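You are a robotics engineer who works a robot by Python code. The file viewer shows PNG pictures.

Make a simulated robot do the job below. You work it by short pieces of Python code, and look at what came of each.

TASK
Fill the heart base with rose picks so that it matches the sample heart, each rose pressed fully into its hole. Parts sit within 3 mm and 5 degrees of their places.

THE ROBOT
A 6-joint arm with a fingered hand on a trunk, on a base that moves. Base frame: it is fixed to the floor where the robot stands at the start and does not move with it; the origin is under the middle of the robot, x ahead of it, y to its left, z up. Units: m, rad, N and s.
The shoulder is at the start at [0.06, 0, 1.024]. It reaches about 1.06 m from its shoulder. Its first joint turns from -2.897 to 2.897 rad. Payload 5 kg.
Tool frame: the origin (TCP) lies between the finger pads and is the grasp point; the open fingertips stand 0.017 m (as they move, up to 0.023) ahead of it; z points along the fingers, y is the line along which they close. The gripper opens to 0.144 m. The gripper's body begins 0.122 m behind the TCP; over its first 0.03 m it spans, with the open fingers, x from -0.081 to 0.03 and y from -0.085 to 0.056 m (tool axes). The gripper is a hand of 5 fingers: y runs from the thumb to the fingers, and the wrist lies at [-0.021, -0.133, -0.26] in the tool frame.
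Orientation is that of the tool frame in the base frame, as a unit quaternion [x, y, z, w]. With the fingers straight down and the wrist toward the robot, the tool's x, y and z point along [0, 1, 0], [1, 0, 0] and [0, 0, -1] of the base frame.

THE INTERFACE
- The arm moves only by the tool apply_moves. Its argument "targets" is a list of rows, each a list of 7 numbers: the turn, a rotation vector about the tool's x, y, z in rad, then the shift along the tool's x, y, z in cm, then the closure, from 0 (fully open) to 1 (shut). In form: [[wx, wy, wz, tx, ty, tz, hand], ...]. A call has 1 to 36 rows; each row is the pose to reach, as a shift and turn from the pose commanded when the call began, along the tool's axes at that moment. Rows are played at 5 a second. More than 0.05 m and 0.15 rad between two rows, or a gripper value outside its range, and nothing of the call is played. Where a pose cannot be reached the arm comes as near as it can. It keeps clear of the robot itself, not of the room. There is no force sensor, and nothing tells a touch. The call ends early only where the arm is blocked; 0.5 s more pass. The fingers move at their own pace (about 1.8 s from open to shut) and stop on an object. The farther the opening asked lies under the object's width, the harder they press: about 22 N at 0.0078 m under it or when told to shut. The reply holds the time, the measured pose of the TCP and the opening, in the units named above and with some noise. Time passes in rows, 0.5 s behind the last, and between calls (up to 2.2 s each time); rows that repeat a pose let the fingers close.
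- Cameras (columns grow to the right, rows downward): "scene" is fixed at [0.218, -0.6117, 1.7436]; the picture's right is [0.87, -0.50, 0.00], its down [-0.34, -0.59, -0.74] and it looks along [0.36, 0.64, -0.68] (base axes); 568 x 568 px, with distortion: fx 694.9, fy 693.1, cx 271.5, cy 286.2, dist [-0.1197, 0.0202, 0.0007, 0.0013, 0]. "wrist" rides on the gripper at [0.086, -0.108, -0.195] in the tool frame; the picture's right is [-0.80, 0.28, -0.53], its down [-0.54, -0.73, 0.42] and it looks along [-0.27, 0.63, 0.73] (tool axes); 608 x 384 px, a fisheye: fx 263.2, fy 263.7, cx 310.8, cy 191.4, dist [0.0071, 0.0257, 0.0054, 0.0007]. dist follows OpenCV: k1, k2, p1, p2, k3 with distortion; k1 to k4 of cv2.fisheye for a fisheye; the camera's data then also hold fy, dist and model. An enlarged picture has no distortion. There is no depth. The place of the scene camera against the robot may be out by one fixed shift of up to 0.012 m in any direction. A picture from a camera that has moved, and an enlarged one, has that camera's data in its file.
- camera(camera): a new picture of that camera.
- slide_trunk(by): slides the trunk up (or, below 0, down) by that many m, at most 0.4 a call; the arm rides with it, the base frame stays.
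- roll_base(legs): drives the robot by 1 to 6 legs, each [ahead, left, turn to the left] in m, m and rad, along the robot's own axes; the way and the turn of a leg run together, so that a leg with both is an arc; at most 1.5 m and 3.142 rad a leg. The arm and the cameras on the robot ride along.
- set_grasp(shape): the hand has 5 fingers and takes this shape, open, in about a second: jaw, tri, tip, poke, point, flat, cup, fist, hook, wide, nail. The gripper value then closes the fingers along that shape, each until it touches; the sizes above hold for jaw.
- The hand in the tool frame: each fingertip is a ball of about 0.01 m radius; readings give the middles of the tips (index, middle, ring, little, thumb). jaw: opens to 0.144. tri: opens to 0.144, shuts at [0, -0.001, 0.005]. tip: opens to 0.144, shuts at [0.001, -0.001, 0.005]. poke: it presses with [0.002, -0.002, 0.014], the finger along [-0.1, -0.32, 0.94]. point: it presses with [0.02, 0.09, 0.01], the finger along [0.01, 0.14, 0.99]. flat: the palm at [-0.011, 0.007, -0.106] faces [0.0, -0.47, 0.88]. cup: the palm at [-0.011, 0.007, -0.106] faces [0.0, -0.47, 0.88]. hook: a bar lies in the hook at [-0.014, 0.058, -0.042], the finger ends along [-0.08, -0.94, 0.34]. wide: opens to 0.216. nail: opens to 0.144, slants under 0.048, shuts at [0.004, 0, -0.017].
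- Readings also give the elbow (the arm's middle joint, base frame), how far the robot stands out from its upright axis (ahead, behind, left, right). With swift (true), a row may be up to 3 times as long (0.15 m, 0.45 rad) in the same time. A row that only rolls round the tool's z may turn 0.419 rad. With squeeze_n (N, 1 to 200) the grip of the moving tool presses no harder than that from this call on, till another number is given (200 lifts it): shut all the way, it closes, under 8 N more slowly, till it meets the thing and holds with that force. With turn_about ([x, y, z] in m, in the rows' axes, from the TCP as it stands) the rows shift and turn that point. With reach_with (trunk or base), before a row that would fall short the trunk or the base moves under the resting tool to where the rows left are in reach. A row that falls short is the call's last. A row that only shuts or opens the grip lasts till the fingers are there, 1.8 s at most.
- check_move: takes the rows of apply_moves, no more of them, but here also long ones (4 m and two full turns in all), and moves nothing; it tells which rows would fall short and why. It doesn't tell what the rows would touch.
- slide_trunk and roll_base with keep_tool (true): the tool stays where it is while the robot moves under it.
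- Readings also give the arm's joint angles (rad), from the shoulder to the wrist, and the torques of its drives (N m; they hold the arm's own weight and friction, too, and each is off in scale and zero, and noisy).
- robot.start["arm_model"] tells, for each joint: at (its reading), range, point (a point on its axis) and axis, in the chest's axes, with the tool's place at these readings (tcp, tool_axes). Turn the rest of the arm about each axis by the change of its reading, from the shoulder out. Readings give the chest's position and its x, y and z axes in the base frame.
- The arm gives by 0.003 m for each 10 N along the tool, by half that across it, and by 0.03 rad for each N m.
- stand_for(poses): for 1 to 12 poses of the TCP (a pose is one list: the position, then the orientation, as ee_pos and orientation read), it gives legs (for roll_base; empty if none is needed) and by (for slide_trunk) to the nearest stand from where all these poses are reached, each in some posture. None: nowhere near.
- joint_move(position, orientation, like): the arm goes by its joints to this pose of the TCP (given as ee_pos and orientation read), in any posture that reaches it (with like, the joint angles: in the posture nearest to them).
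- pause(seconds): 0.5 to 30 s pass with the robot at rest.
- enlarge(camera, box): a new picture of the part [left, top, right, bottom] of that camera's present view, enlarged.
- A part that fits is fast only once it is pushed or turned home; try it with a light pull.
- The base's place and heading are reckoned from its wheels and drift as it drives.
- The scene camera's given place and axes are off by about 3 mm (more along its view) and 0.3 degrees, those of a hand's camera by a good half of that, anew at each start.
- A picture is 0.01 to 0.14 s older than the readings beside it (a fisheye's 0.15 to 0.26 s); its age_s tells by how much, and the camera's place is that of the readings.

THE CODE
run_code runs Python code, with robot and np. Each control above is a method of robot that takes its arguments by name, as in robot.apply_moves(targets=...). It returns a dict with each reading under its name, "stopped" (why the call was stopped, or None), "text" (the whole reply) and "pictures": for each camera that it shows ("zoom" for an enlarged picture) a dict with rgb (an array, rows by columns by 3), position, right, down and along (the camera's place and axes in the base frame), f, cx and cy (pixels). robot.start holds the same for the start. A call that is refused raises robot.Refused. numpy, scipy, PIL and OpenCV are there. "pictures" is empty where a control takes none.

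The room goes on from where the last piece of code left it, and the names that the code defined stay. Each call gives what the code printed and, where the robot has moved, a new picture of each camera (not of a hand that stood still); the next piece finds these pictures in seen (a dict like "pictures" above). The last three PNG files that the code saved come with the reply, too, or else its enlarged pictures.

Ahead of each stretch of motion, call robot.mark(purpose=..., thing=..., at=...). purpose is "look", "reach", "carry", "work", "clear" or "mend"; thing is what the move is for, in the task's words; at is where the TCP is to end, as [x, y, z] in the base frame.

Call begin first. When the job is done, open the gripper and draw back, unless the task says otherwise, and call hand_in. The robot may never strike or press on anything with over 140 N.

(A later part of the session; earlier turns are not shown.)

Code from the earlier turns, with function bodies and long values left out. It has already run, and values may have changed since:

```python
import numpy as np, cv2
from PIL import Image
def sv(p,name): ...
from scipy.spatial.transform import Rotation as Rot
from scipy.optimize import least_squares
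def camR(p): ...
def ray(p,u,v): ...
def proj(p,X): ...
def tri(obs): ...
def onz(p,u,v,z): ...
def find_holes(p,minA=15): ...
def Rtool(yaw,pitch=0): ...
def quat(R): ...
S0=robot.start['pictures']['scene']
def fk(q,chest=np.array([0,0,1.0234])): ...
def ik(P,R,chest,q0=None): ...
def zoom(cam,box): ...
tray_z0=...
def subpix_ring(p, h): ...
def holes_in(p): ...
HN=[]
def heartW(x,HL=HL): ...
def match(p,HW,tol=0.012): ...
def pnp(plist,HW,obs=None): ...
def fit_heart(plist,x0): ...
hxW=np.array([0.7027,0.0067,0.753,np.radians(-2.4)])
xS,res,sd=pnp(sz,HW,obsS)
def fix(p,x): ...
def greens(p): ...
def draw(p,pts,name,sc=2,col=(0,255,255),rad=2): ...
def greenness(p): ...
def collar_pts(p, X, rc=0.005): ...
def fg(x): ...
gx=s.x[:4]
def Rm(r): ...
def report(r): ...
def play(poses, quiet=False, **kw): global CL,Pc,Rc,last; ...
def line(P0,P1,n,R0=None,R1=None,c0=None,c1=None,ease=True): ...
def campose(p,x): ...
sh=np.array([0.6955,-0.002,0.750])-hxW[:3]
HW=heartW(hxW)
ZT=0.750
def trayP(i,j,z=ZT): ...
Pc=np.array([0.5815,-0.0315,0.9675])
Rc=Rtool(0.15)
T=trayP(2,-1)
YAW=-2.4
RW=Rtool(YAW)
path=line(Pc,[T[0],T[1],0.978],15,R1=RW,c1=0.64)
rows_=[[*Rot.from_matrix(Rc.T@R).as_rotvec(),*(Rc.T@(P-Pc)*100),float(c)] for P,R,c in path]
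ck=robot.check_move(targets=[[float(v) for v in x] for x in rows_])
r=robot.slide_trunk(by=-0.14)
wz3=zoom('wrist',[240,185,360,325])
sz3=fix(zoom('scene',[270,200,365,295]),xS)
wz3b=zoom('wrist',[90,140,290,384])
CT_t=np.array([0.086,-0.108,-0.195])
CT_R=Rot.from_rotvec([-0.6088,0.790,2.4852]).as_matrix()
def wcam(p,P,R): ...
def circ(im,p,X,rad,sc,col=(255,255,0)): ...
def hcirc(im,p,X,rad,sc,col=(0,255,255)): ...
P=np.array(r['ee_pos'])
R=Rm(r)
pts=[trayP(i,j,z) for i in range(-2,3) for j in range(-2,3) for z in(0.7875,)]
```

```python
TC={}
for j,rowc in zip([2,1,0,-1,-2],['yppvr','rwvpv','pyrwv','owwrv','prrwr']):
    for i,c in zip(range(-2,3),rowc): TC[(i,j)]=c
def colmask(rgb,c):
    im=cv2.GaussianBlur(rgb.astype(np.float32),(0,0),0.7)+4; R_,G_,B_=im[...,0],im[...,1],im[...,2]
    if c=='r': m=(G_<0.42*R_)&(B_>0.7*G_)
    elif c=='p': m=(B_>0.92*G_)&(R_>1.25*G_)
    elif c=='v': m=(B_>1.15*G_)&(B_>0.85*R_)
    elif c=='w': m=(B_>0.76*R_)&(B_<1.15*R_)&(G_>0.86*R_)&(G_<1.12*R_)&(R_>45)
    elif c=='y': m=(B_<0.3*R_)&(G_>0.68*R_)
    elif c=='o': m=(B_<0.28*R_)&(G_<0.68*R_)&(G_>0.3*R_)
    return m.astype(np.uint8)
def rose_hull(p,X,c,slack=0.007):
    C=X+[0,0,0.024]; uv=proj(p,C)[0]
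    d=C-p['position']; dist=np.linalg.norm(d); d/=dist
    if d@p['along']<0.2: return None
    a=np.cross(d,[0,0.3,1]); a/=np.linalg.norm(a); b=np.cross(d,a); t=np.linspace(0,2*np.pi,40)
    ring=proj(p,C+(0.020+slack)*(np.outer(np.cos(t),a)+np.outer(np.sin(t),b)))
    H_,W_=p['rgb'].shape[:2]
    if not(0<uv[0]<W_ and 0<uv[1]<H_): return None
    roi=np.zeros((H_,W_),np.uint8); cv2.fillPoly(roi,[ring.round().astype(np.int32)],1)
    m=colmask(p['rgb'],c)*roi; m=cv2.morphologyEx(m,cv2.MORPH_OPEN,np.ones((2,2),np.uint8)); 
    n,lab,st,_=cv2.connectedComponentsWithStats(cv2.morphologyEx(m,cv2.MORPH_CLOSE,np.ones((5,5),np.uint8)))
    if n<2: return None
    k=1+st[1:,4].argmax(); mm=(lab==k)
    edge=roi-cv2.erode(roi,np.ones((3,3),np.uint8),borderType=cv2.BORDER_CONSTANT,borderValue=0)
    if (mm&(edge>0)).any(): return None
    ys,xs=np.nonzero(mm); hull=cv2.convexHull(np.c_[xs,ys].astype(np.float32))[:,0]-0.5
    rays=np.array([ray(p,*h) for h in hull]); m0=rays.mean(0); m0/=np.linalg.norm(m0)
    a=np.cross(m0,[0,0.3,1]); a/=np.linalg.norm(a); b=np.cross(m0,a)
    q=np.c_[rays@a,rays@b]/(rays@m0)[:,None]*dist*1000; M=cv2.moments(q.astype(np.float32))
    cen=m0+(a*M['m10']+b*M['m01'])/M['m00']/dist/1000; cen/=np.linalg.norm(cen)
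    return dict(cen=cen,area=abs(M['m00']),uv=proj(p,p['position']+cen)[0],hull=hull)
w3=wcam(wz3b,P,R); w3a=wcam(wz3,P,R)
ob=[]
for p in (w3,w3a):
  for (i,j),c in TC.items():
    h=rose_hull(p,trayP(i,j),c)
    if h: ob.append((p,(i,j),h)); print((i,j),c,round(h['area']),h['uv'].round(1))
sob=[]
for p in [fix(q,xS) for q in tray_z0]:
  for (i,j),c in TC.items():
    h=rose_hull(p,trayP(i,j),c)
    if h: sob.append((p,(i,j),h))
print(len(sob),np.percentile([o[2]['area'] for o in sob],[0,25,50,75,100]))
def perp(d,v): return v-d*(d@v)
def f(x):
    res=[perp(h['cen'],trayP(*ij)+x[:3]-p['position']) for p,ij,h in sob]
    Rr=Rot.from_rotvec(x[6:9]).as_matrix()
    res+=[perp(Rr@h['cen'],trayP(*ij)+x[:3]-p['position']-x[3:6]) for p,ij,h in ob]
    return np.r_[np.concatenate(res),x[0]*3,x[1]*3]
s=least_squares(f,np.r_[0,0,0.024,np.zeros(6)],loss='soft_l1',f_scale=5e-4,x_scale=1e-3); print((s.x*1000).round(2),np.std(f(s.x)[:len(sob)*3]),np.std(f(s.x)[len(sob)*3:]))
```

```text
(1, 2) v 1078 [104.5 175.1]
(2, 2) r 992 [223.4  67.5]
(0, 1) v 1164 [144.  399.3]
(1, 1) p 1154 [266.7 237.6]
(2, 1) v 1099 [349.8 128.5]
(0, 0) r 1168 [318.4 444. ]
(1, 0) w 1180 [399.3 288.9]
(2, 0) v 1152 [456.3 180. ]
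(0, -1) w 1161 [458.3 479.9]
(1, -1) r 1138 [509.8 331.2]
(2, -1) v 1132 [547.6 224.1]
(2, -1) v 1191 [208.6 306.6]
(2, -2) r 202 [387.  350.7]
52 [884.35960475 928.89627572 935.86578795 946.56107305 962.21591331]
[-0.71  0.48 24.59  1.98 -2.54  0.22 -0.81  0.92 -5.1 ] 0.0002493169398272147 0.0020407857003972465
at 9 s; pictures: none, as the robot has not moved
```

```python
ob=[o for o in ob if o[2]['area']>900]
extra=[wcam(zoom('wrist',b),P,R) for b in ([10,245,130,384],[130,280,290,384])]
for p in extra:
  for (i,j),c in TC.items():
    h=rose_hull(p,trayP(i,j),c)
    if h and h['area']>950: ob.append((p,(i,j),h)); print((i,j),c,round(h['area']))
s=least_squares(f,np.r_[0,0,0.024,np.zeros(6)],loss='soft_l1',f_scale=5e-4,x_scale=1e-3); print((s.x*1000).round(2),np.std(f(s.x)[:len(sob)*3]),np.std(f(s.x)[len(sob)*3:]))
print((f(s.x)[len(sob)*3:-2].reshape(-1,3)*1000).round(1))
xw3=s.x[3:]; w3f=fix(w3a,xw3)
for k,(a,b) in zip((0,1,4),[((659,222),(632,482)),((821,320),(710,564)),((533,818),(308,648))]):
    X,e=tri([(w3f,a[0]/2,a[1]/2),(sz3,b[0]/2,b[1]/2)]); print(k,X.round(4),np.round(e,4),((X-P-R@np.array(r['fingertips'][k]))*1000).round(1))
print('bud',tri([(w3f,458/2,575/2),(sz3,497/2,792/2)]),trayP(2,-1))
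zh=wcam(zoom('wrist',[335,330,465,384]),P,R); sv(zh,'b.png')
im=draw(w3f,pts,None)
for i in range(-2,3):
    for j in range(-2,3): hcirc(im,w3f,trayP(i,j),0.0048,2); hcirc(im,w3f,trayP(i,j,ZT+0.026),0.018,2)
Image.fromarray(im).save('a.png')
for h in holes_in(zh): 
    X=onz(fix(zh,xw3),h[0],h[1],ZT); k=np.linalg.norm(HW-X,axis=1).argmin(); print(HN[k],((X-HW[k])*1000).round(1))
```

```text
(0, 2) p 1082
(-1, 1) w 1109
(0, 1) v 1165
(-1, 0) y 1139
(0, 0) r 1163
(1, 0) w 1176
(-1, -1) w 1123
(0, 0) r 1178
(1, 0) w 1181
(0, -1) w 1160
(1, -1) r 1153
[-0.71  0.48 24.59  1.12 -2.51  0.13 -0.85 -2.37 -3.73] 0.0002493169228535987 0.0003445458934640342
[[-0.2 -0.1 -0.1]
 [ 0.2 -0.3 -0.1]
 [-0.3  0.1  0.1]
 [-0.1 -0.1 -0. ]
 [ 0.  -0.2 -0. ]
 [-0.   0.1 -0. ]
 [ 0.1 -0.1  0. ]
 [-0.1 -0.1 -0. ]
 [ 0.3  0.1 -0. ]
 [ 0.2 -0.2  0.1]
 [-0.2 -0.1 -0. ]
 [ 0.2  0.4 -0.1]
 [-0.5 -0.1  0. ]
 [-0.2  0.3  0.1]
 [-0.3  0.1  0. ]
 [-0.1  0.3 -0. ]
 [-0.   0.1 -0. ]
 [ 0.1 -0.1  0. ]
 [ 0.2  0.3 -0.2]
 [-0.   0.1 -0. ]
 [ 0.1 -0.1  0. ]
 [ 0.2  0.  -0. ]
 [ 0.1 -0.3  0.1]]
0 [0.8674 0.31   0.837 ] [0. 0.] [-3.1 -4.4  5.4]
1 [0.8673 0.2848 0.8365] [0.0002 0.0002] [-3.1 -5.2  4.6]
4 [0.7965 0.3018 0.8351] [0.0004 0.0004] [-1.9 -1.7  2.1]
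bud (array([0.83645746, 0.30080216, 0.78632313]), [np.float64(0.0006696058452216455), np.float64(0.0006696058452217722)]) [0.83560007 0.29996966 0.75      ]
D2 [-0.5 -1.4  0. ]
D1 [-0.4 -1.2  0. ]
E6 [-0.4 -1.7  0. ]
E5 [-0.3 -1.6  0. ]
E4 [-0.2 -1.4  0. ]
E3 [-0.2 -1.3  0. ]
E2 [-0.1 -1.2  0. ]
F4 [-0.  -1.4  0. ]
F3 [ 0.  -1.3  0. ]
E1 [-0.1 -1.   0. ]
F2 [ 0.1 -1.1  0. ]
F1 [ 0.2 -0.9  0. ]
at 9 s; pictures: b.png, a.png
```

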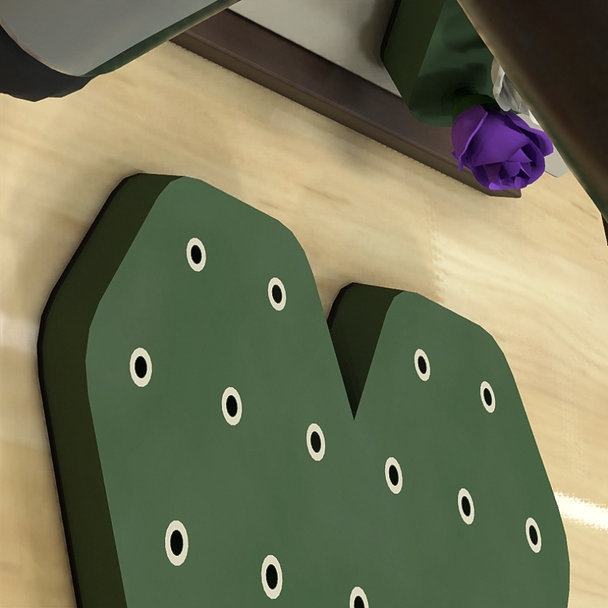

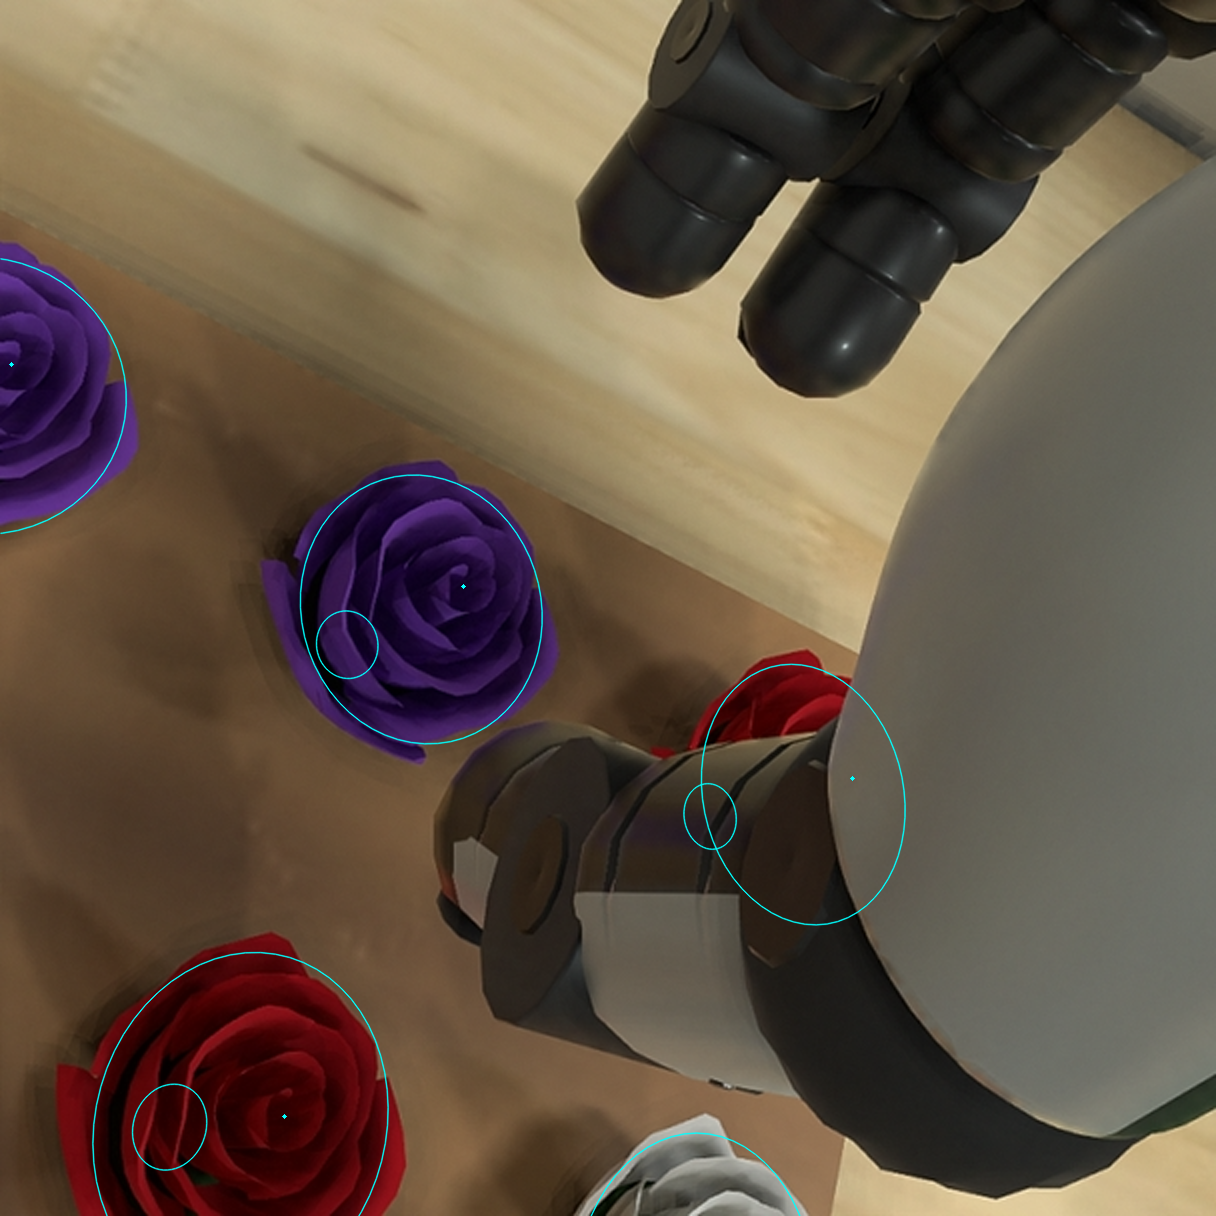

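```python
Cw=w3f['position']; RCw=camR(w3f)
TCPw=np.array([0.8322,0.2982,0.8425])
OFF=TCPw-Pc; print('world - commanded',OFF)
CT_t=R.T@(Cw-TCPw); print(CT_t, Rot.from_matrix(R.T@RCw).as_rotvec(), Rot.from_matrix(Rc.T@RCw).as_rotvec())
GH=0.027
G=trayP(2,-1)+[0,0,GH+0.006]-RW@np.array([0.001,0.0008,0])-OFF
mid=np.r_[G[:2],G[2]+0.028]
robot.mark(purpose='reach',thing='purple rose pick for the tip hole',at=G.tolist())
path=[(Pc+(mid-Pc)*0.3,RW,0.655),(Pc+(mid-Pc)*0.75,RW,0.67),(np.r_[G[:2],G[2]+0.024],RW,0.675),(np.r_[G[:2],G[2]+0.012],RW,0.675),(np.r_[G[:2],G[2]+0.003],RW,0.675),(G,RW,0.675)]
r=play(path); print(r['fingertips'])
def look(r,tag=''):
    w=zoom('wrist',[235,185,365,315]); X=Pc+OFF+[0,0,-0.005]; u,v=proj(fix(S0,xS),X)[0]
    s_=fix(zoom('scene',[u-47,v-47,u+48,v+48]),xS); return w,s_
w,s_=look(r); sv(w,'a.png'); sv(s_,'b.png')
```

```text
world - commanded [-0.00340007 -0.00176966  0.0045    ]
[ 0.0878648  -0.10403605 -0.19064421] [-0.61254323  0.79236433  2.48761358] [-0.61379002  0.78798654  2.48480803]
t 10.2 stop None pos [0.8389, 0.303, 0.7769] err mm [ 0.7  2.2 -1.6] rot mrad [-2.7  5.7  2.3] gap 0.0451
[[0.013, 0.0342, 0.0056], [-0.0129, 0.0338, 0.0052], [-0.0348, -0.0111, -0.0779], [-0.0514, -0.0115, -0.0875], [-0.0001, -0.0348, 0.0053]]
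at 10 s; pictures: scene, wrist, a.png, b.png
```

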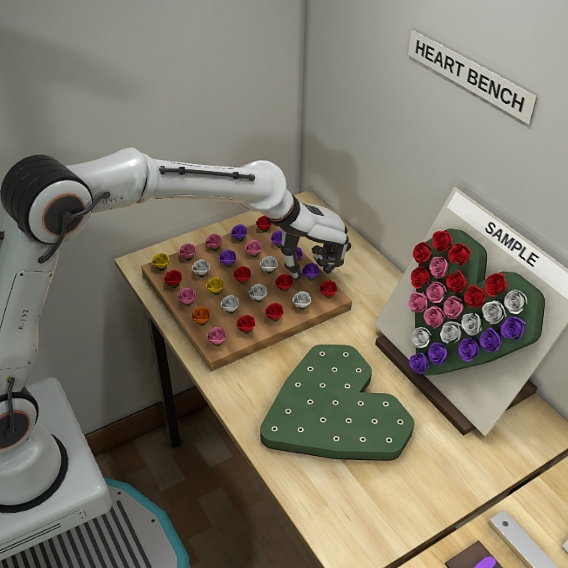

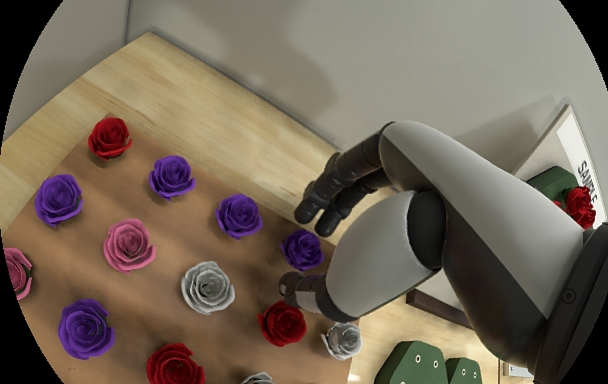

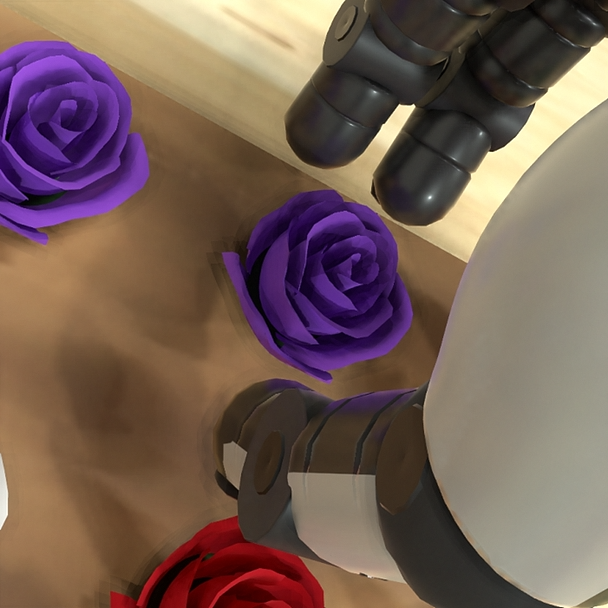

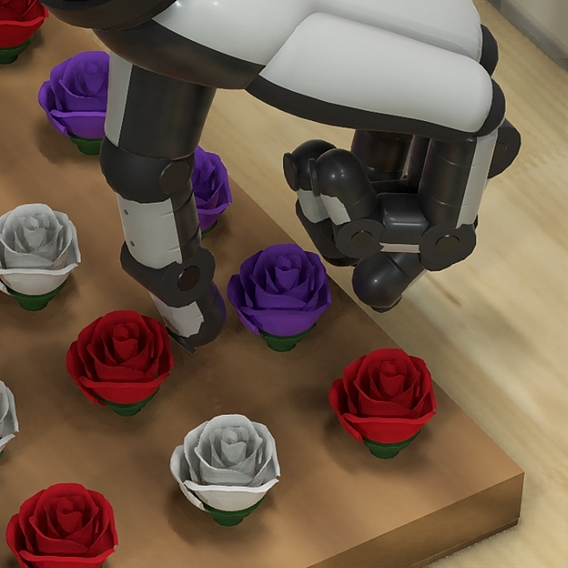

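```python
RCEN=np.array([-0.00071,0.00048,0.0246]); CT_R=Rot.from_rotvec([-0.6125,0.7905,2.4865]).as_matrix()
GONE=set()
def wzooms(boxes): return [zoom('wrist',b) for b in boxes]
TRAYBOX=([10,140,150,290],[10,245,150,384],[130,130,270,270],[120,245,300,384],[230,190,370,384],[70,80,210,200])
def tray_pnp(ps,P,R,skip=(),verbose=False):
    ob=[]
    for p0 in ps:
        p=wcam(p0,P,R)
        for ij,c in TC.items():
            if ij in GONE or ij in skip: continue
            h=rose_hull(p,trayP(*ij),c)
            if h and 930<h['area']<1260: ob.append((p,ij,h))
    def f(x):
        Rr=Rot.from_rotvec(x[3:]).as_matrix()
        return np.concatenate([perp(Rr@h['cen'],trayP(*ij)+RCEN-p['position']-x[:3]) for p,ij,h in ob]+[x[3:]*0.06,x[:3]*0.03])
    s=least_squares(f,np.zeros(6),loss='cauchy',f_scale=4e-4,x_scale=1e-3)
    Rn=Rot.from_rotvec(s.x[3:]).as_matrix()@R; Pn=P+R@CT_t+s.x[:3]-Rn@CT_t
    if verbose: print('n',len(ob),len({o[1] for o in ob}),'med res mm',(np.median(np.linalg.norm(f(s.x)[:-6].reshape(-1,3),axis=1))*1000).round(2))
    return Pn,Rn
Pw,Rw=tray_pnp(wzooms(TRAYBOX),Pc+OFF,Rc,skip=[(2,-1)],verbose=True)
print('TCP world',Pw.round(4),'off',((Pw-Pc)*1000).round(1),'rot',(Rot.from_matrix(Rw@Rc.T).as_rotvec()*1000).round(1))
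print('rose base in tool',(Rw.T@(trayP(2,-1)-Pw)*1000).round(1))
wf=wcam(w,Pw,Rw)
for k,(a,b) in zip((0,1),[((322,129),None),((413,185),(380,281))]):
    if b: X,e=tri([(wf,*a),(s_,*b)]); print(k,np.round(e,4),(Rw.T@(X-Pw)*1000).round(1),r['fingertips'][k])
```

```text
n 24 13 med res mm 0.23
TCP world [0.8352 0.2994 0.7821] off [-3.  -1.4  3.6] rot [-2.3  4.8  1. ]
rose base in tool [ 0.7  0.5 32.1]
1 [0. 0.] [-11.6  32.6   6.6] [-0.0129, 0.0338, 0.0052]
at 10 s; pictures: 064_zoom.png, 065_zoom.png, 066_zoom.png
```

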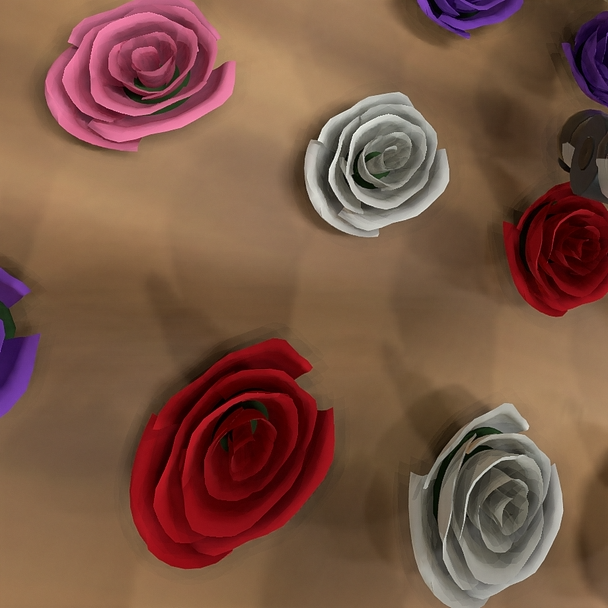

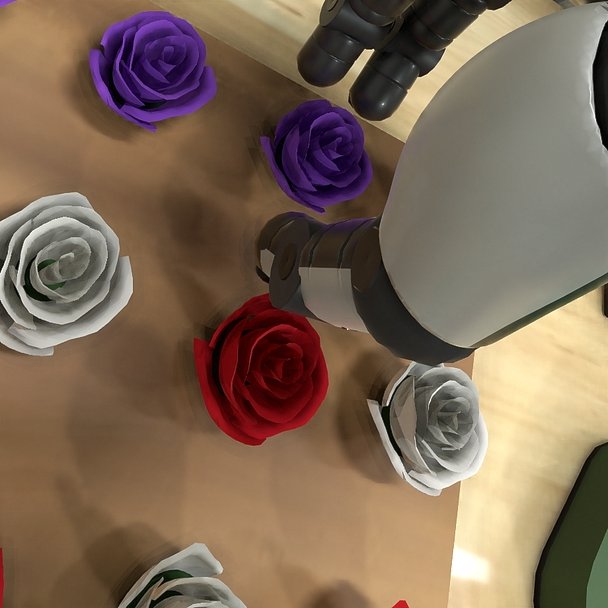

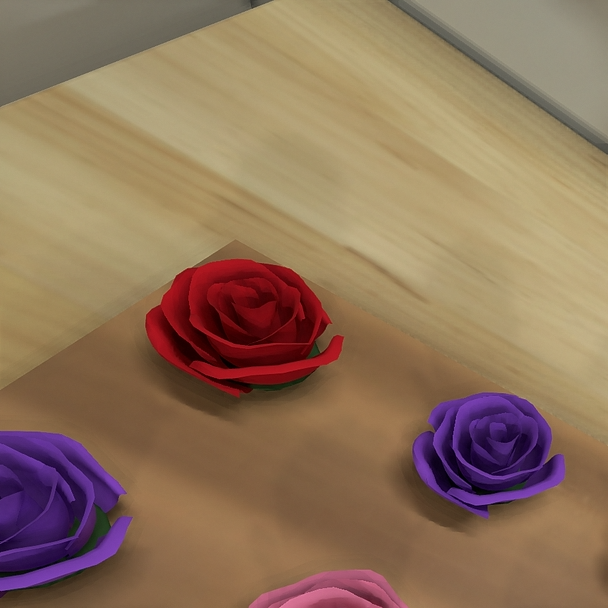

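```python
r=play([(Pc,RW,1.0)],squeeze_n=12); print(r['fingertips'],r['joint torques'])
w,s_=look(r)
def montage(ims,name,h=None):
    h=h or max(i.shape[0] for i in ims)
    Image.fromarray(np.hstack([cv2.resize(i,(int(i.shape[1]*h/i.shape[0]),h),interpolation=cv2.INTER_CUBIC if i.shape[0]<h else cv2.INTER_AREA) for i in ims])).save(name)
montage([w['rgb'],s_['rgb']],'a.png')
```

```text
t 11.7 stop None pos [0.8388, 0.303, 0.7772] err mm [ 0.6  2.2 -1.3] rot mrad [-2.8  2.9  2.3] gap 0.0315
[[0.0121, 0.025, 0.0059], [-0.0114, 0.0261, 0.0045], [-0.0347, -0.0097, -0.0875], [-0.0508, -0.0096, -0.0955], [-0.0002, -0.0257, 0.0051]] [-0.81, -27.85, 0.36, -14.66, -0.39, -1.67, 0.09]
at 12 s; pictures: scene, wrist, a.png
```

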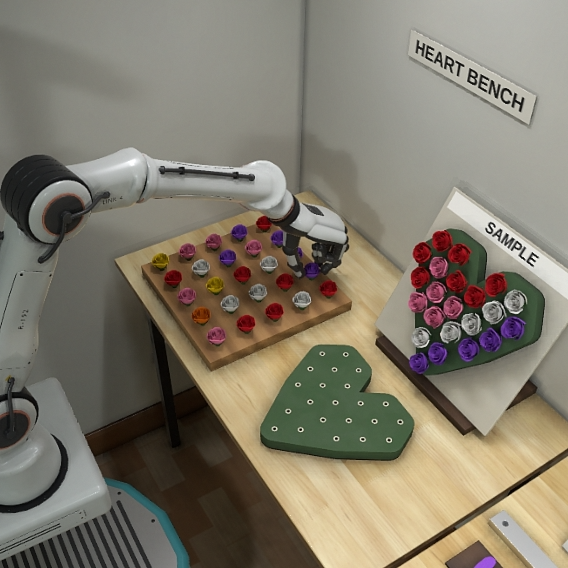

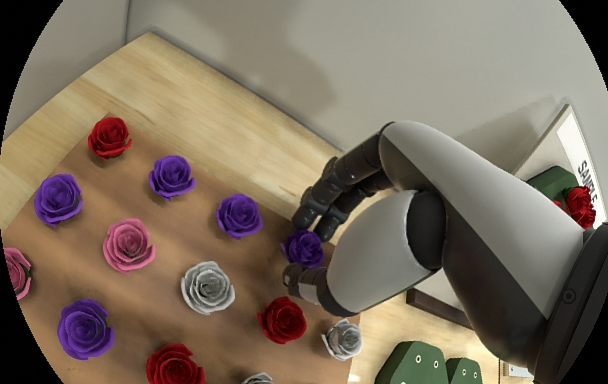

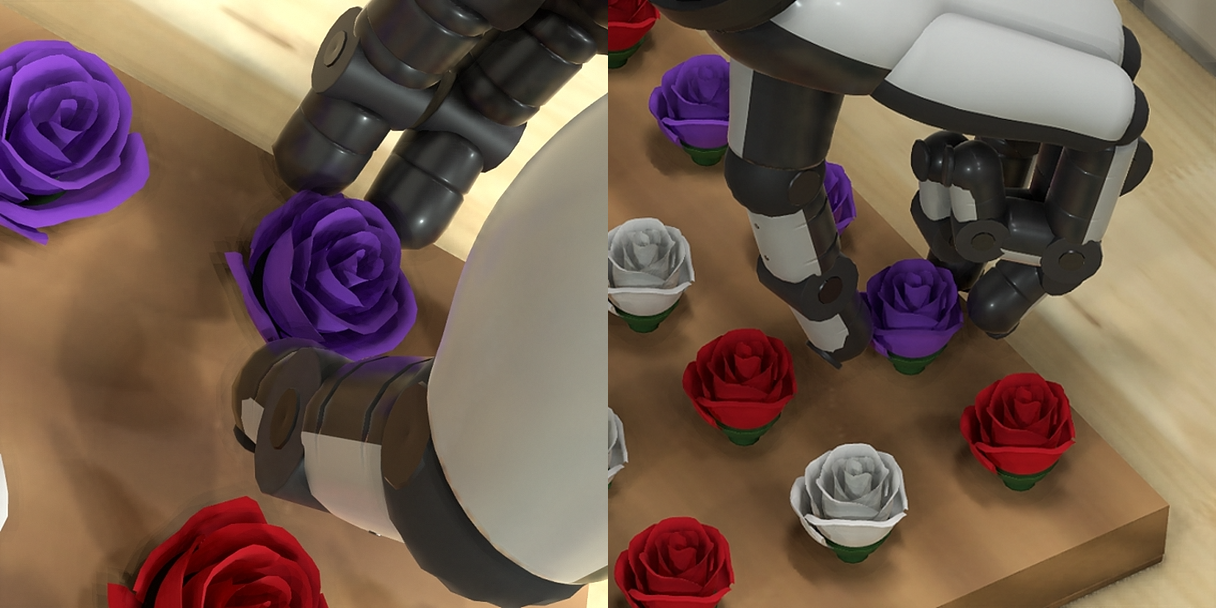

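```python
robot.mark(purpose='carry',thing='purple rose pick to the tip hole',at=(HW[0]+[0,0,0.033]-OFF).tolist())
P0=Pc.copy()
r=play([(P0+[0,0,dz],RW,1.0) for dz in(0.004,0.012,0.024,0.042,0.060,0.072,0.075)]); print(r['fingertips'])
GONE.add((2,-1))
w,s_=look(r); montage([w['rgb'],s_['rgb']],'a.png',h=800)
```

```text
t 13.5 stop None pos [0.8389, 0.3022, 0.8543] err mm [0.7 1.4 0.8] rot mrad [-2.8  2.9  2.3] gap 0.0315
[[0.0121, 0.025, 0.0059], [-0.0114, 0.0261, 0.0045], [-0.0354, -0.0055, -0.0924], [-0.052, -0.0081, -0.1], [-0.0002, -0.0257, 0.0051]]
at 14 s; pictures: scene, wrist, a.png
```

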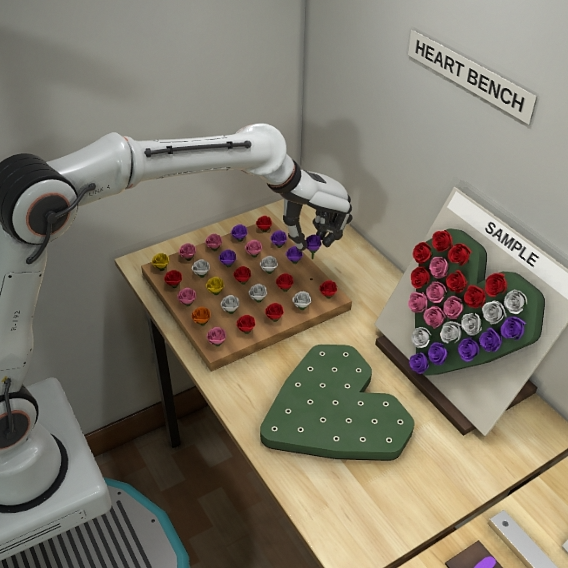

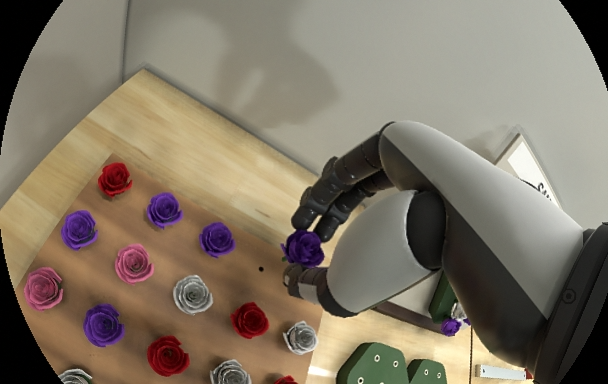

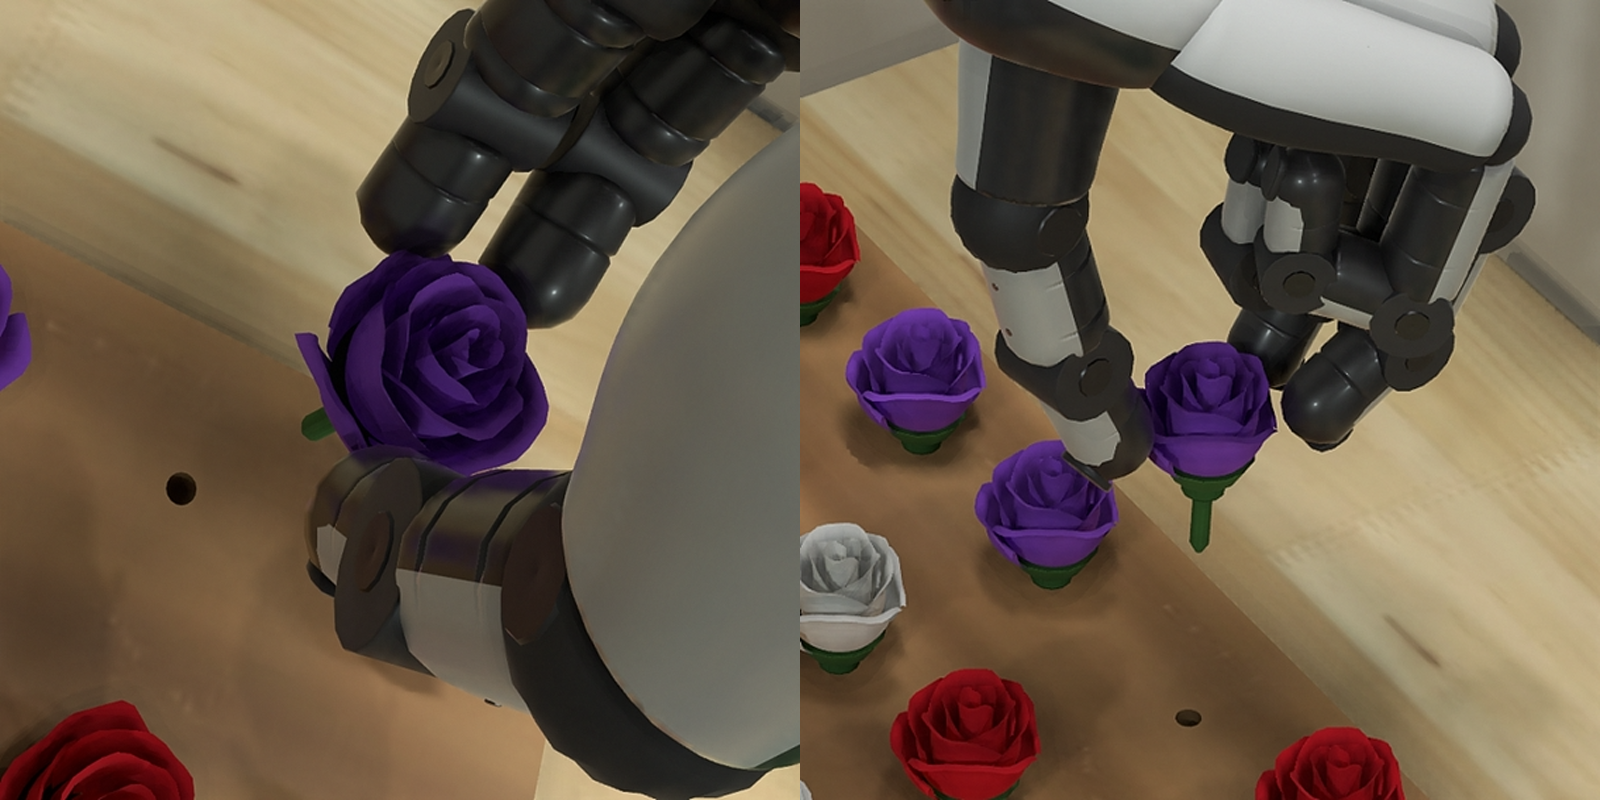

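```python
Pw,Rw=tray_pnp(wzooms(TRAYBOX),Pc+OFF,Rc,verbose=True)
print('TCP world',Pw.round(4),'off',((Pw-Pc)*1000).round(1),'rot',(Rot.from_matrix(Rw@Rc.T).as_rotvec()*1000).round(1))
wt=wcam(zoom('wrist',[262,215,332,285]),Pw,Rw); print(wt['f'])
print('hole',onz(wcam(w,Pw,Rw),181*608/800,489*608/800,ZT),onz(s_,388*568/800,718*568/800,ZT),trayP(2,-1))
def crop(p,uv,half,sc):
    x0,y0=int(uv[0]-half),int(uv[1]-half); pad=cv2.copyMakeBorder(p['rgb'],400,400,400,400,cv2.BORDER_CONSTANT)
    im=pad[y0+400:y0+400+2*half,x0+400:x0+400+2*half]
    return cv2.resize(im,None,fx=sc,fy=sc,interpolation=cv2.INTER_CUBIC),(x0,y0)
def gam(im,g=0.6): return (255*(im/255.)**g).astype(np.uint8)
a,oa=crop(s_,(285,320),90,4); b,ob_=crop(wt,(260,320),180,2); print(oa,ob_)
montage([gam(a),gam(b)],'a.png')
```

```text
n 37 17 med res mm 0.26
TCP world [0.8362 0.2985 0.8566] off [-1.9 -2.3  3.1] rot [-1.   3.5  0.8]
2138.0
hole [0.83607765 0.30000845 0.75      ] [0.83544327 0.29996063 0.75      ] [0.83560007 0.29996966 0.75      ]
(195, 230) (80, 140)
at 14 s; pictures: a.png
```

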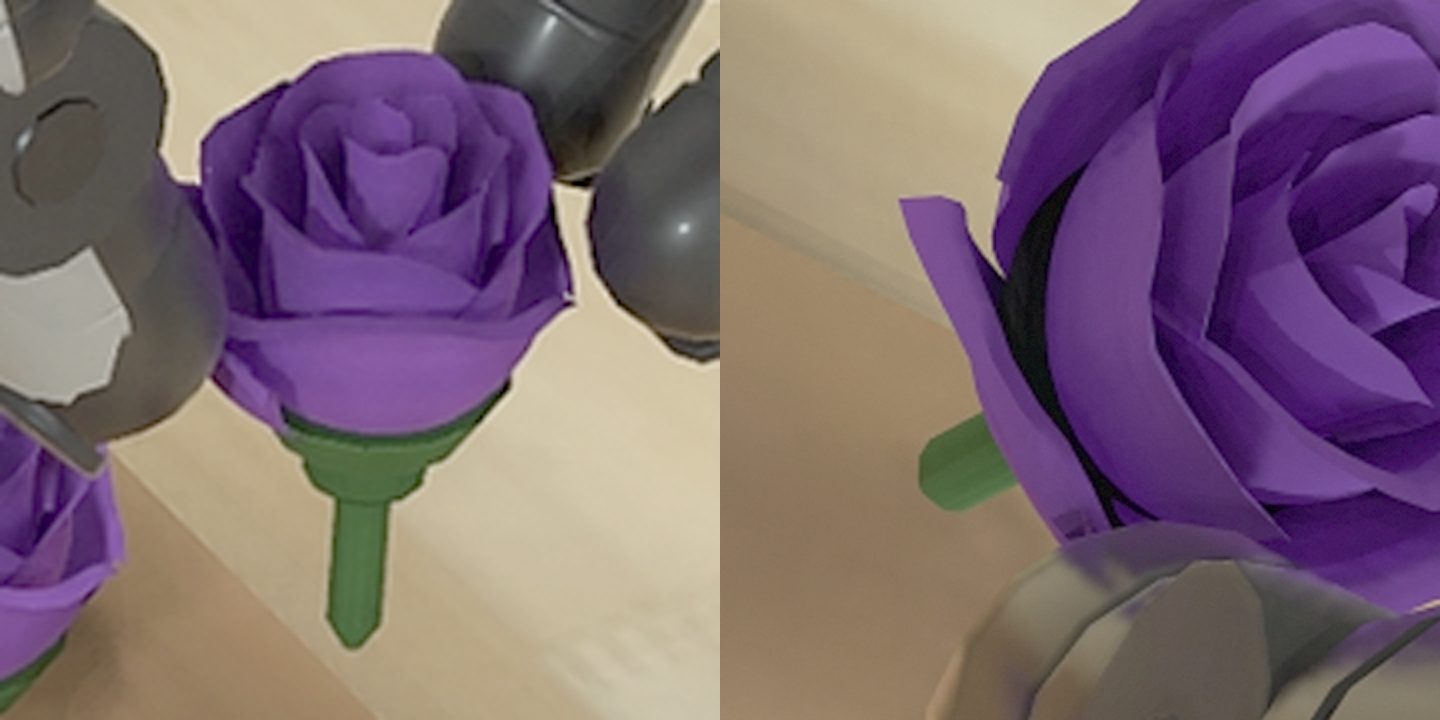

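```python
def uvc(o,sc,x,y): return o[0]+(x+.5)/sc-.5,o[1]+(y+.5)/sc-.5
tip,e=tri([(s_,*uvc(oa,4,353,648)),(wt,*uvc(ob_,2,925-720,490))]); print(tip,e,(Rw.T@(tip-Pw)*1000).round(1))
bud,e=tri([(s_,*uvc(oa,4,380,122)),(wt,*uvc(ob_,2,1428-720,205))]); print(bud,e,(Rw.T@(bud-Pw)*1000).round(1))
print('len',np.linalg.norm(bud-tip))
# collar centre: point of the scene ray nearest the bud-tip line
d=ray(s_,*uvc(oa,4,362,464)); ax=(bud-tip)/np.linalg.norm(bud-tip)
t=np.linalg.lstsq(np.c_[ax,-d],s_['position']-tip,rcond=None)[0]; print('stem length',t[0],'axis',ax)
sv(seen['wrist'],'a.png') if False else Image.fromarray(np.zeros((8,8,3),np.uint8)).save('a.png')
```

```text
[0.83592844 0.29939305 0.80571538] [np.float64(7.511267583890995e-05), np.float64(7.51126758391057e-05)] [ 1.  -0.2 50.9]
[0.83747718 0.30025611 0.86367091] [np.float64(0.0008851501216623539), np.float64(0.0008851501216622185)] [ 1.8  1.2 -7.1]
len 0.05798264074213524
stem length 0.0203291284528196 axis [0.02671045 0.01488465 0.99953239]
at 14 s; pictures: a.png
```

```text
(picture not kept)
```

```python
TIP=np.array([0.001,-0.0002,0.0509]); OFF=np.array([-0.0025,-0.002,0.0035])
def smooth(t): t=np.clip(t,0,1); return t*t*(3-2*t)
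H=HW[0]+[0,0,0.008]-RW@TIP-OFF
P0=Pc.copy(); n=15; path=[]
for k in range(1,n+1):
    t=k/n; s=smooth(t/0.93); p=P0+(H-P0)*s; p[2]=P0[2]+(H[2]-P0[2])*smooth((t-0.5)/0.5); path.append((p,RW,1.0))
r=play(path); print(r['fingertips'],r['joint angles'])
HBOX=([140,170,280,310],[210,130,350,270],[120,250,280,384],[230,230,384,384])
def heart_pnp(ps,P,R,verbose=False,skip=()):
    ps=[wcam(p,P,R) for p in ps]; obs=[[o for o in match(p,HW,0.008) if HN[o[0]] not in skip] for p in ps]
    L=[(p,np.array(o)) for p,o in zip(ps,obs) if o]
    def f(x):
        res=[(proj(fix(p,x),HW[o[:,0].astype(int)])-o[:,1:]).ravel()*(0.25/p['f'])*1e3 for p,o in L]
        return np.concatenate(res+[x[3:]/0.004*0.04,x[:3]/0.003*0.04])
    s=least_squares(f,np.zeros(6),loss='cauchy',f_scale=0.1,x_scale=1e-3)
    Rn=Rot.from_rotvec(s.x[3:]).as_matrix()@R; Pn=P+R@CT_t+s.x[:3]-Rn@CT_t
    if verbose: print('holes',sorted({HN[o[0]] for ob in obs for o in ob}),'rms mm',np.sqrt(np.mean(f(s.x)[:-6]**2)).round(3))
    return Pn,Rn
Pw,Rw=heart_pnp(wzooms(HBOX),Pc+OFF,Rc,True)
print('TCP world',Pw.round(4),'off',((Pw-Pc)*1000).round(1),'rot',(Rot.from_matrix(Rw@Rc.T).as_rotvec()*1000).round(1))
wt=wcam(zoom('wrist',[262,215,332,285]),Pw,Rw); w,s_=look(r); wf=wcam(w,Pw,Rw)
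tp=Pw+Rw@TIP; print('tip-hole',((tp-HW[0])*1000).round(1))
montage([draw(wf,[tp,HW[0]],None,1,rad=1),draw(s_,[tp,HW[0]],None,1,rad=1)],'a.png',h=700)
```

```text
t 17.7 stop None pos [0.5759, 0.0056, 0.8061] err mm [0.6 1.5 0.7] rot mrad [-2.8  2.9  2.3] gap 0.0311
[[0.0121, 0.025, 0.0059], [-0.0132, 0.0255, 0.0055], [-0.0354, -0.0055, -0.0924], [-0.052, -0.0081, -0.1], [0.0012, -0.0264, 0.0032]] [0.564, -0.227, 0.0, 2.318, 0.431, 0.644, -1.121]
holes ['B1', 'C1', 'C2', 'D1', 'D2', 'D3', 'E2', 'E3'] rms mm 0.023
TCP world [0.571  0.0045 0.8106] off [-4.3  0.4  5.2] rot [-3.4  3.1  0.8]
tip-hole [-2.   2.2  9.7]
at 18 s; pictures: scene, wrist, a.png
```

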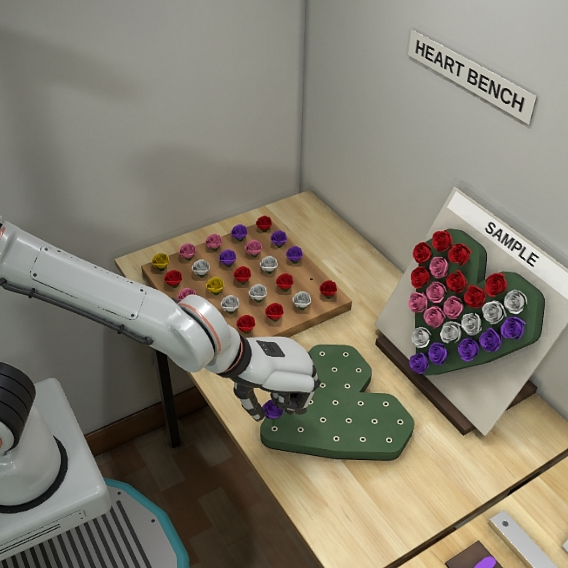

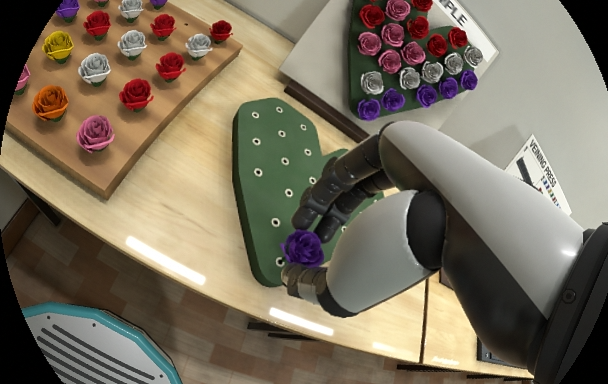

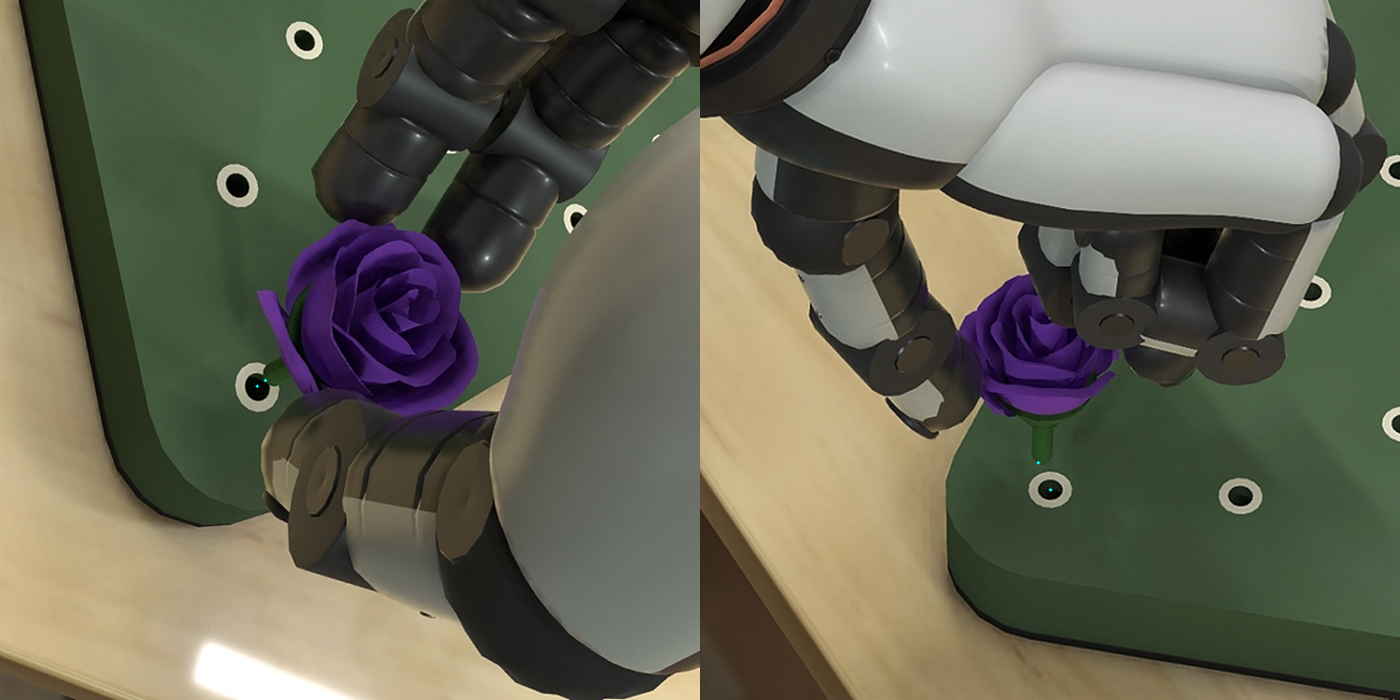

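```python
def stemcrops(wt,s_,tp,name='a.png',marks=()):
    a,oa=crop(s_,proj(s_,tp)[0]+[0,-10],45,7); b,ob=crop(wt,proj(wt,tp)[0]+[10,0],79,4)
    a=gam(a,0.6); b=gam(b,0.6)[:630]
    for X in marks:
        for im,p,o,sc in((a,s_,oa,7),(b,wt,ob,4)):
            u,v=(proj(p,X)[0]-o+.5)*sc-.5; cv2.circle(im,(int(round(u)),int(round(v))),2,(255,0,255),-1)
    Image.fromarray(np.hstack([a,b])).save(name); return oa,ob
oa,ob_=stemcrops(wt,s_,tp,marks=[tp,HW[0]])
print(s_['rgb'][355:380:4,262:296:3].tolist()[2])
```

```text
[[59, 79, 55], [59, 77, 54], [59, 79, 55], [41, 68, 34], [43, 73, 34], [45, 77, 36], [44, 74, 34], [43, 69, 33], [52, 73, 45], [55, 73, 51], [57, 75, 53], [56, 73, 50]]
at 18 s; pictures: a.png
```

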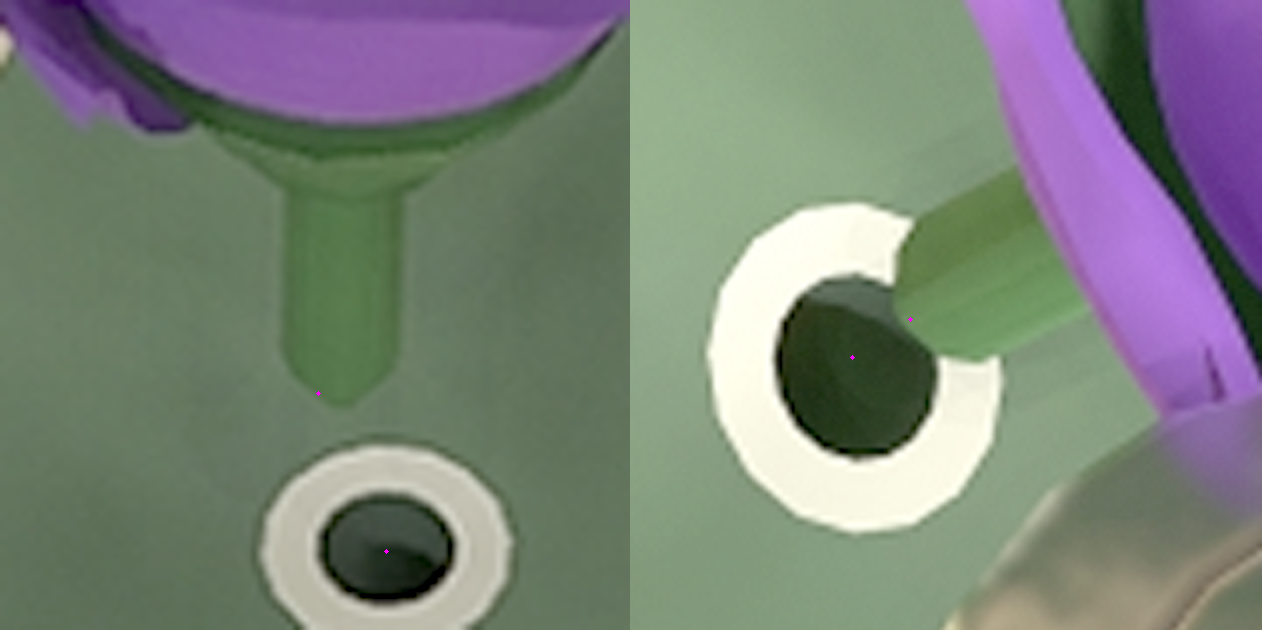

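```python
def stem_like(p):
    im=cv2.GaussianBlur(p['rgb'].astype(np.float32),(0,0),0.7); R_,G_,B_=im[...,0],im[...,1],im[...,2]
    sat=(G_-B_)/(G_+6); gr=(G_-R_)/(G_+6)
    return np.clip((sat-0.34)/0.08,0,1)*np.clip((gr-0.05)/0.1,0,1)*np.clip((G_-22)/10,0,1)
def stem_poly(p,tp,ax,L,grow=0):
    a=np.cross(ax,[1,0,0]); a/=np.linalg.norm(a); b=np.cross(ax,a); t=np.linspace(0,2*np.pi,24,endpoint=False); c=np.outer(np.cos(t),a)+np.outer(np.sin(t),b)
    pts=np.vstack([tp-ax*grow+c*(0.0005+grow*.7),tp+ax*(0.003-grow*.5)+c*(0.00225+grow),tp+ax*L+c*(0.00225+grow)])
    return cv2.convexHull(proj(p,pts).astype(np.float32))[:,0]
def find_tip(p,tp,ax,L,srch=0.005):
    lk=stem_like(p); H_,W_=lk.shape; mmpx=p['f']/((tp-p['position'])@p['along'])
    def rast(poly):
        m=np.zeros((H_,W_),np.uint8); cv2.fillPoly(m,[np.round(poly*16).astype(np.int32)],255,cv2.LINE_AA,4); return m.astype(np.float32)/255
    ins=rast(stem_poly(p,tp,ax,0.03)); out=rast(stem_poly(p,tp,ax,0.03,0.0012))
    u0=proj(p,tp)[0]; u1=proj(p,tp+ax*L)[0]; dd=(u1-u0); ln=np.linalg.norm(dd); dd/=ln
    yy,xx=np.mgrid[:H_,:W_]; keep=((xx-u0[0])*dd[0]+(yy-u0[1])*dd[1])<ln
    Wt=(ins-(out-ins))*keep; ys,xs=np.nonzero(abs(Wt)>0.01); x0,x1,y0,y1=xs.min(),xs.max()+1,ys.min(),ys.max()+1
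    S=int(srch*mmpx); pad=cv2.copyMakeBorder(lk,S,S,S,S,cv2.BORDER_CONSTANT)
    cc=cv2.matchTemplate(pad[y0:y1+2*S,x0:x1+2*S],Wt[y0:y1,x0:x1].astype(np.float32),cv2.TM_CCORR)/(ins*keep).sum()
    iy,ix=np.unravel_index(cc.argmax(),cc.shape); w_=np.clip(cc-cc.max()+0.03,0,None); gy,gx_=np.mgrid[:cc.shape[0],:cc.shape[1]]
    return u0+[(w_*gx_).sum()/w_.sum()-S,(w_*gy).sum()/w_.sum()-S],cc.max()
def stem3d(wt,s_,tp,ax=np.array([0,0,1.])):
    us,qs=find_tip(s_,tp,ax,0.011); uw,qw=find_tip(wt,tp,ax,0.007)
    X,e=tri([(s_,*us),(wt,*uw)]); return X,e[0],qs,qw
def stemshow(wt,s_,X,hole,name='a.png',ax=np.array([0,0,1.])):
    out=[]
    for p,half,sc in((s_,50,4),(wt,100,2)):
        im,o=crop(p,proj(p,X+ax*0.004)[0],half,sc); im=gam(im,0.65)
        poly=(stem_poly(p,X,ax,0.02)-o+.5)*sc-.5; cv2.polylines(im,[np.round(poly*16).astype(np.int32)],True,(255,255,0),1,cv2.LINE_AA,4)
        u,v=(proj(p,hole)[0]-o+.5)*sc-.5; cv2.circle(im,(int(round(u)),int(round(v))),2,(255,0,255),-1); out.append(im)
    if name: Image.fromarray(np.hstack(out)).save(name)
    return np.hstack(out)
X,e,qs,qw=stem3d(wt,s_,tp); print(((X-HW[0])*1000).round(2),e,qs,qw,'in tool',(Rw.T@(X-Pw)*1000).round(1))
_=stemshow(wt,s_,X,HW[0])
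```

```text
[-1.08  2.03  9.32] 0.00011550653690028668 0.91868424 0.8652632 in tool [ 0.8  0.7 51.2]
at 18 s; pictures: a.png
```

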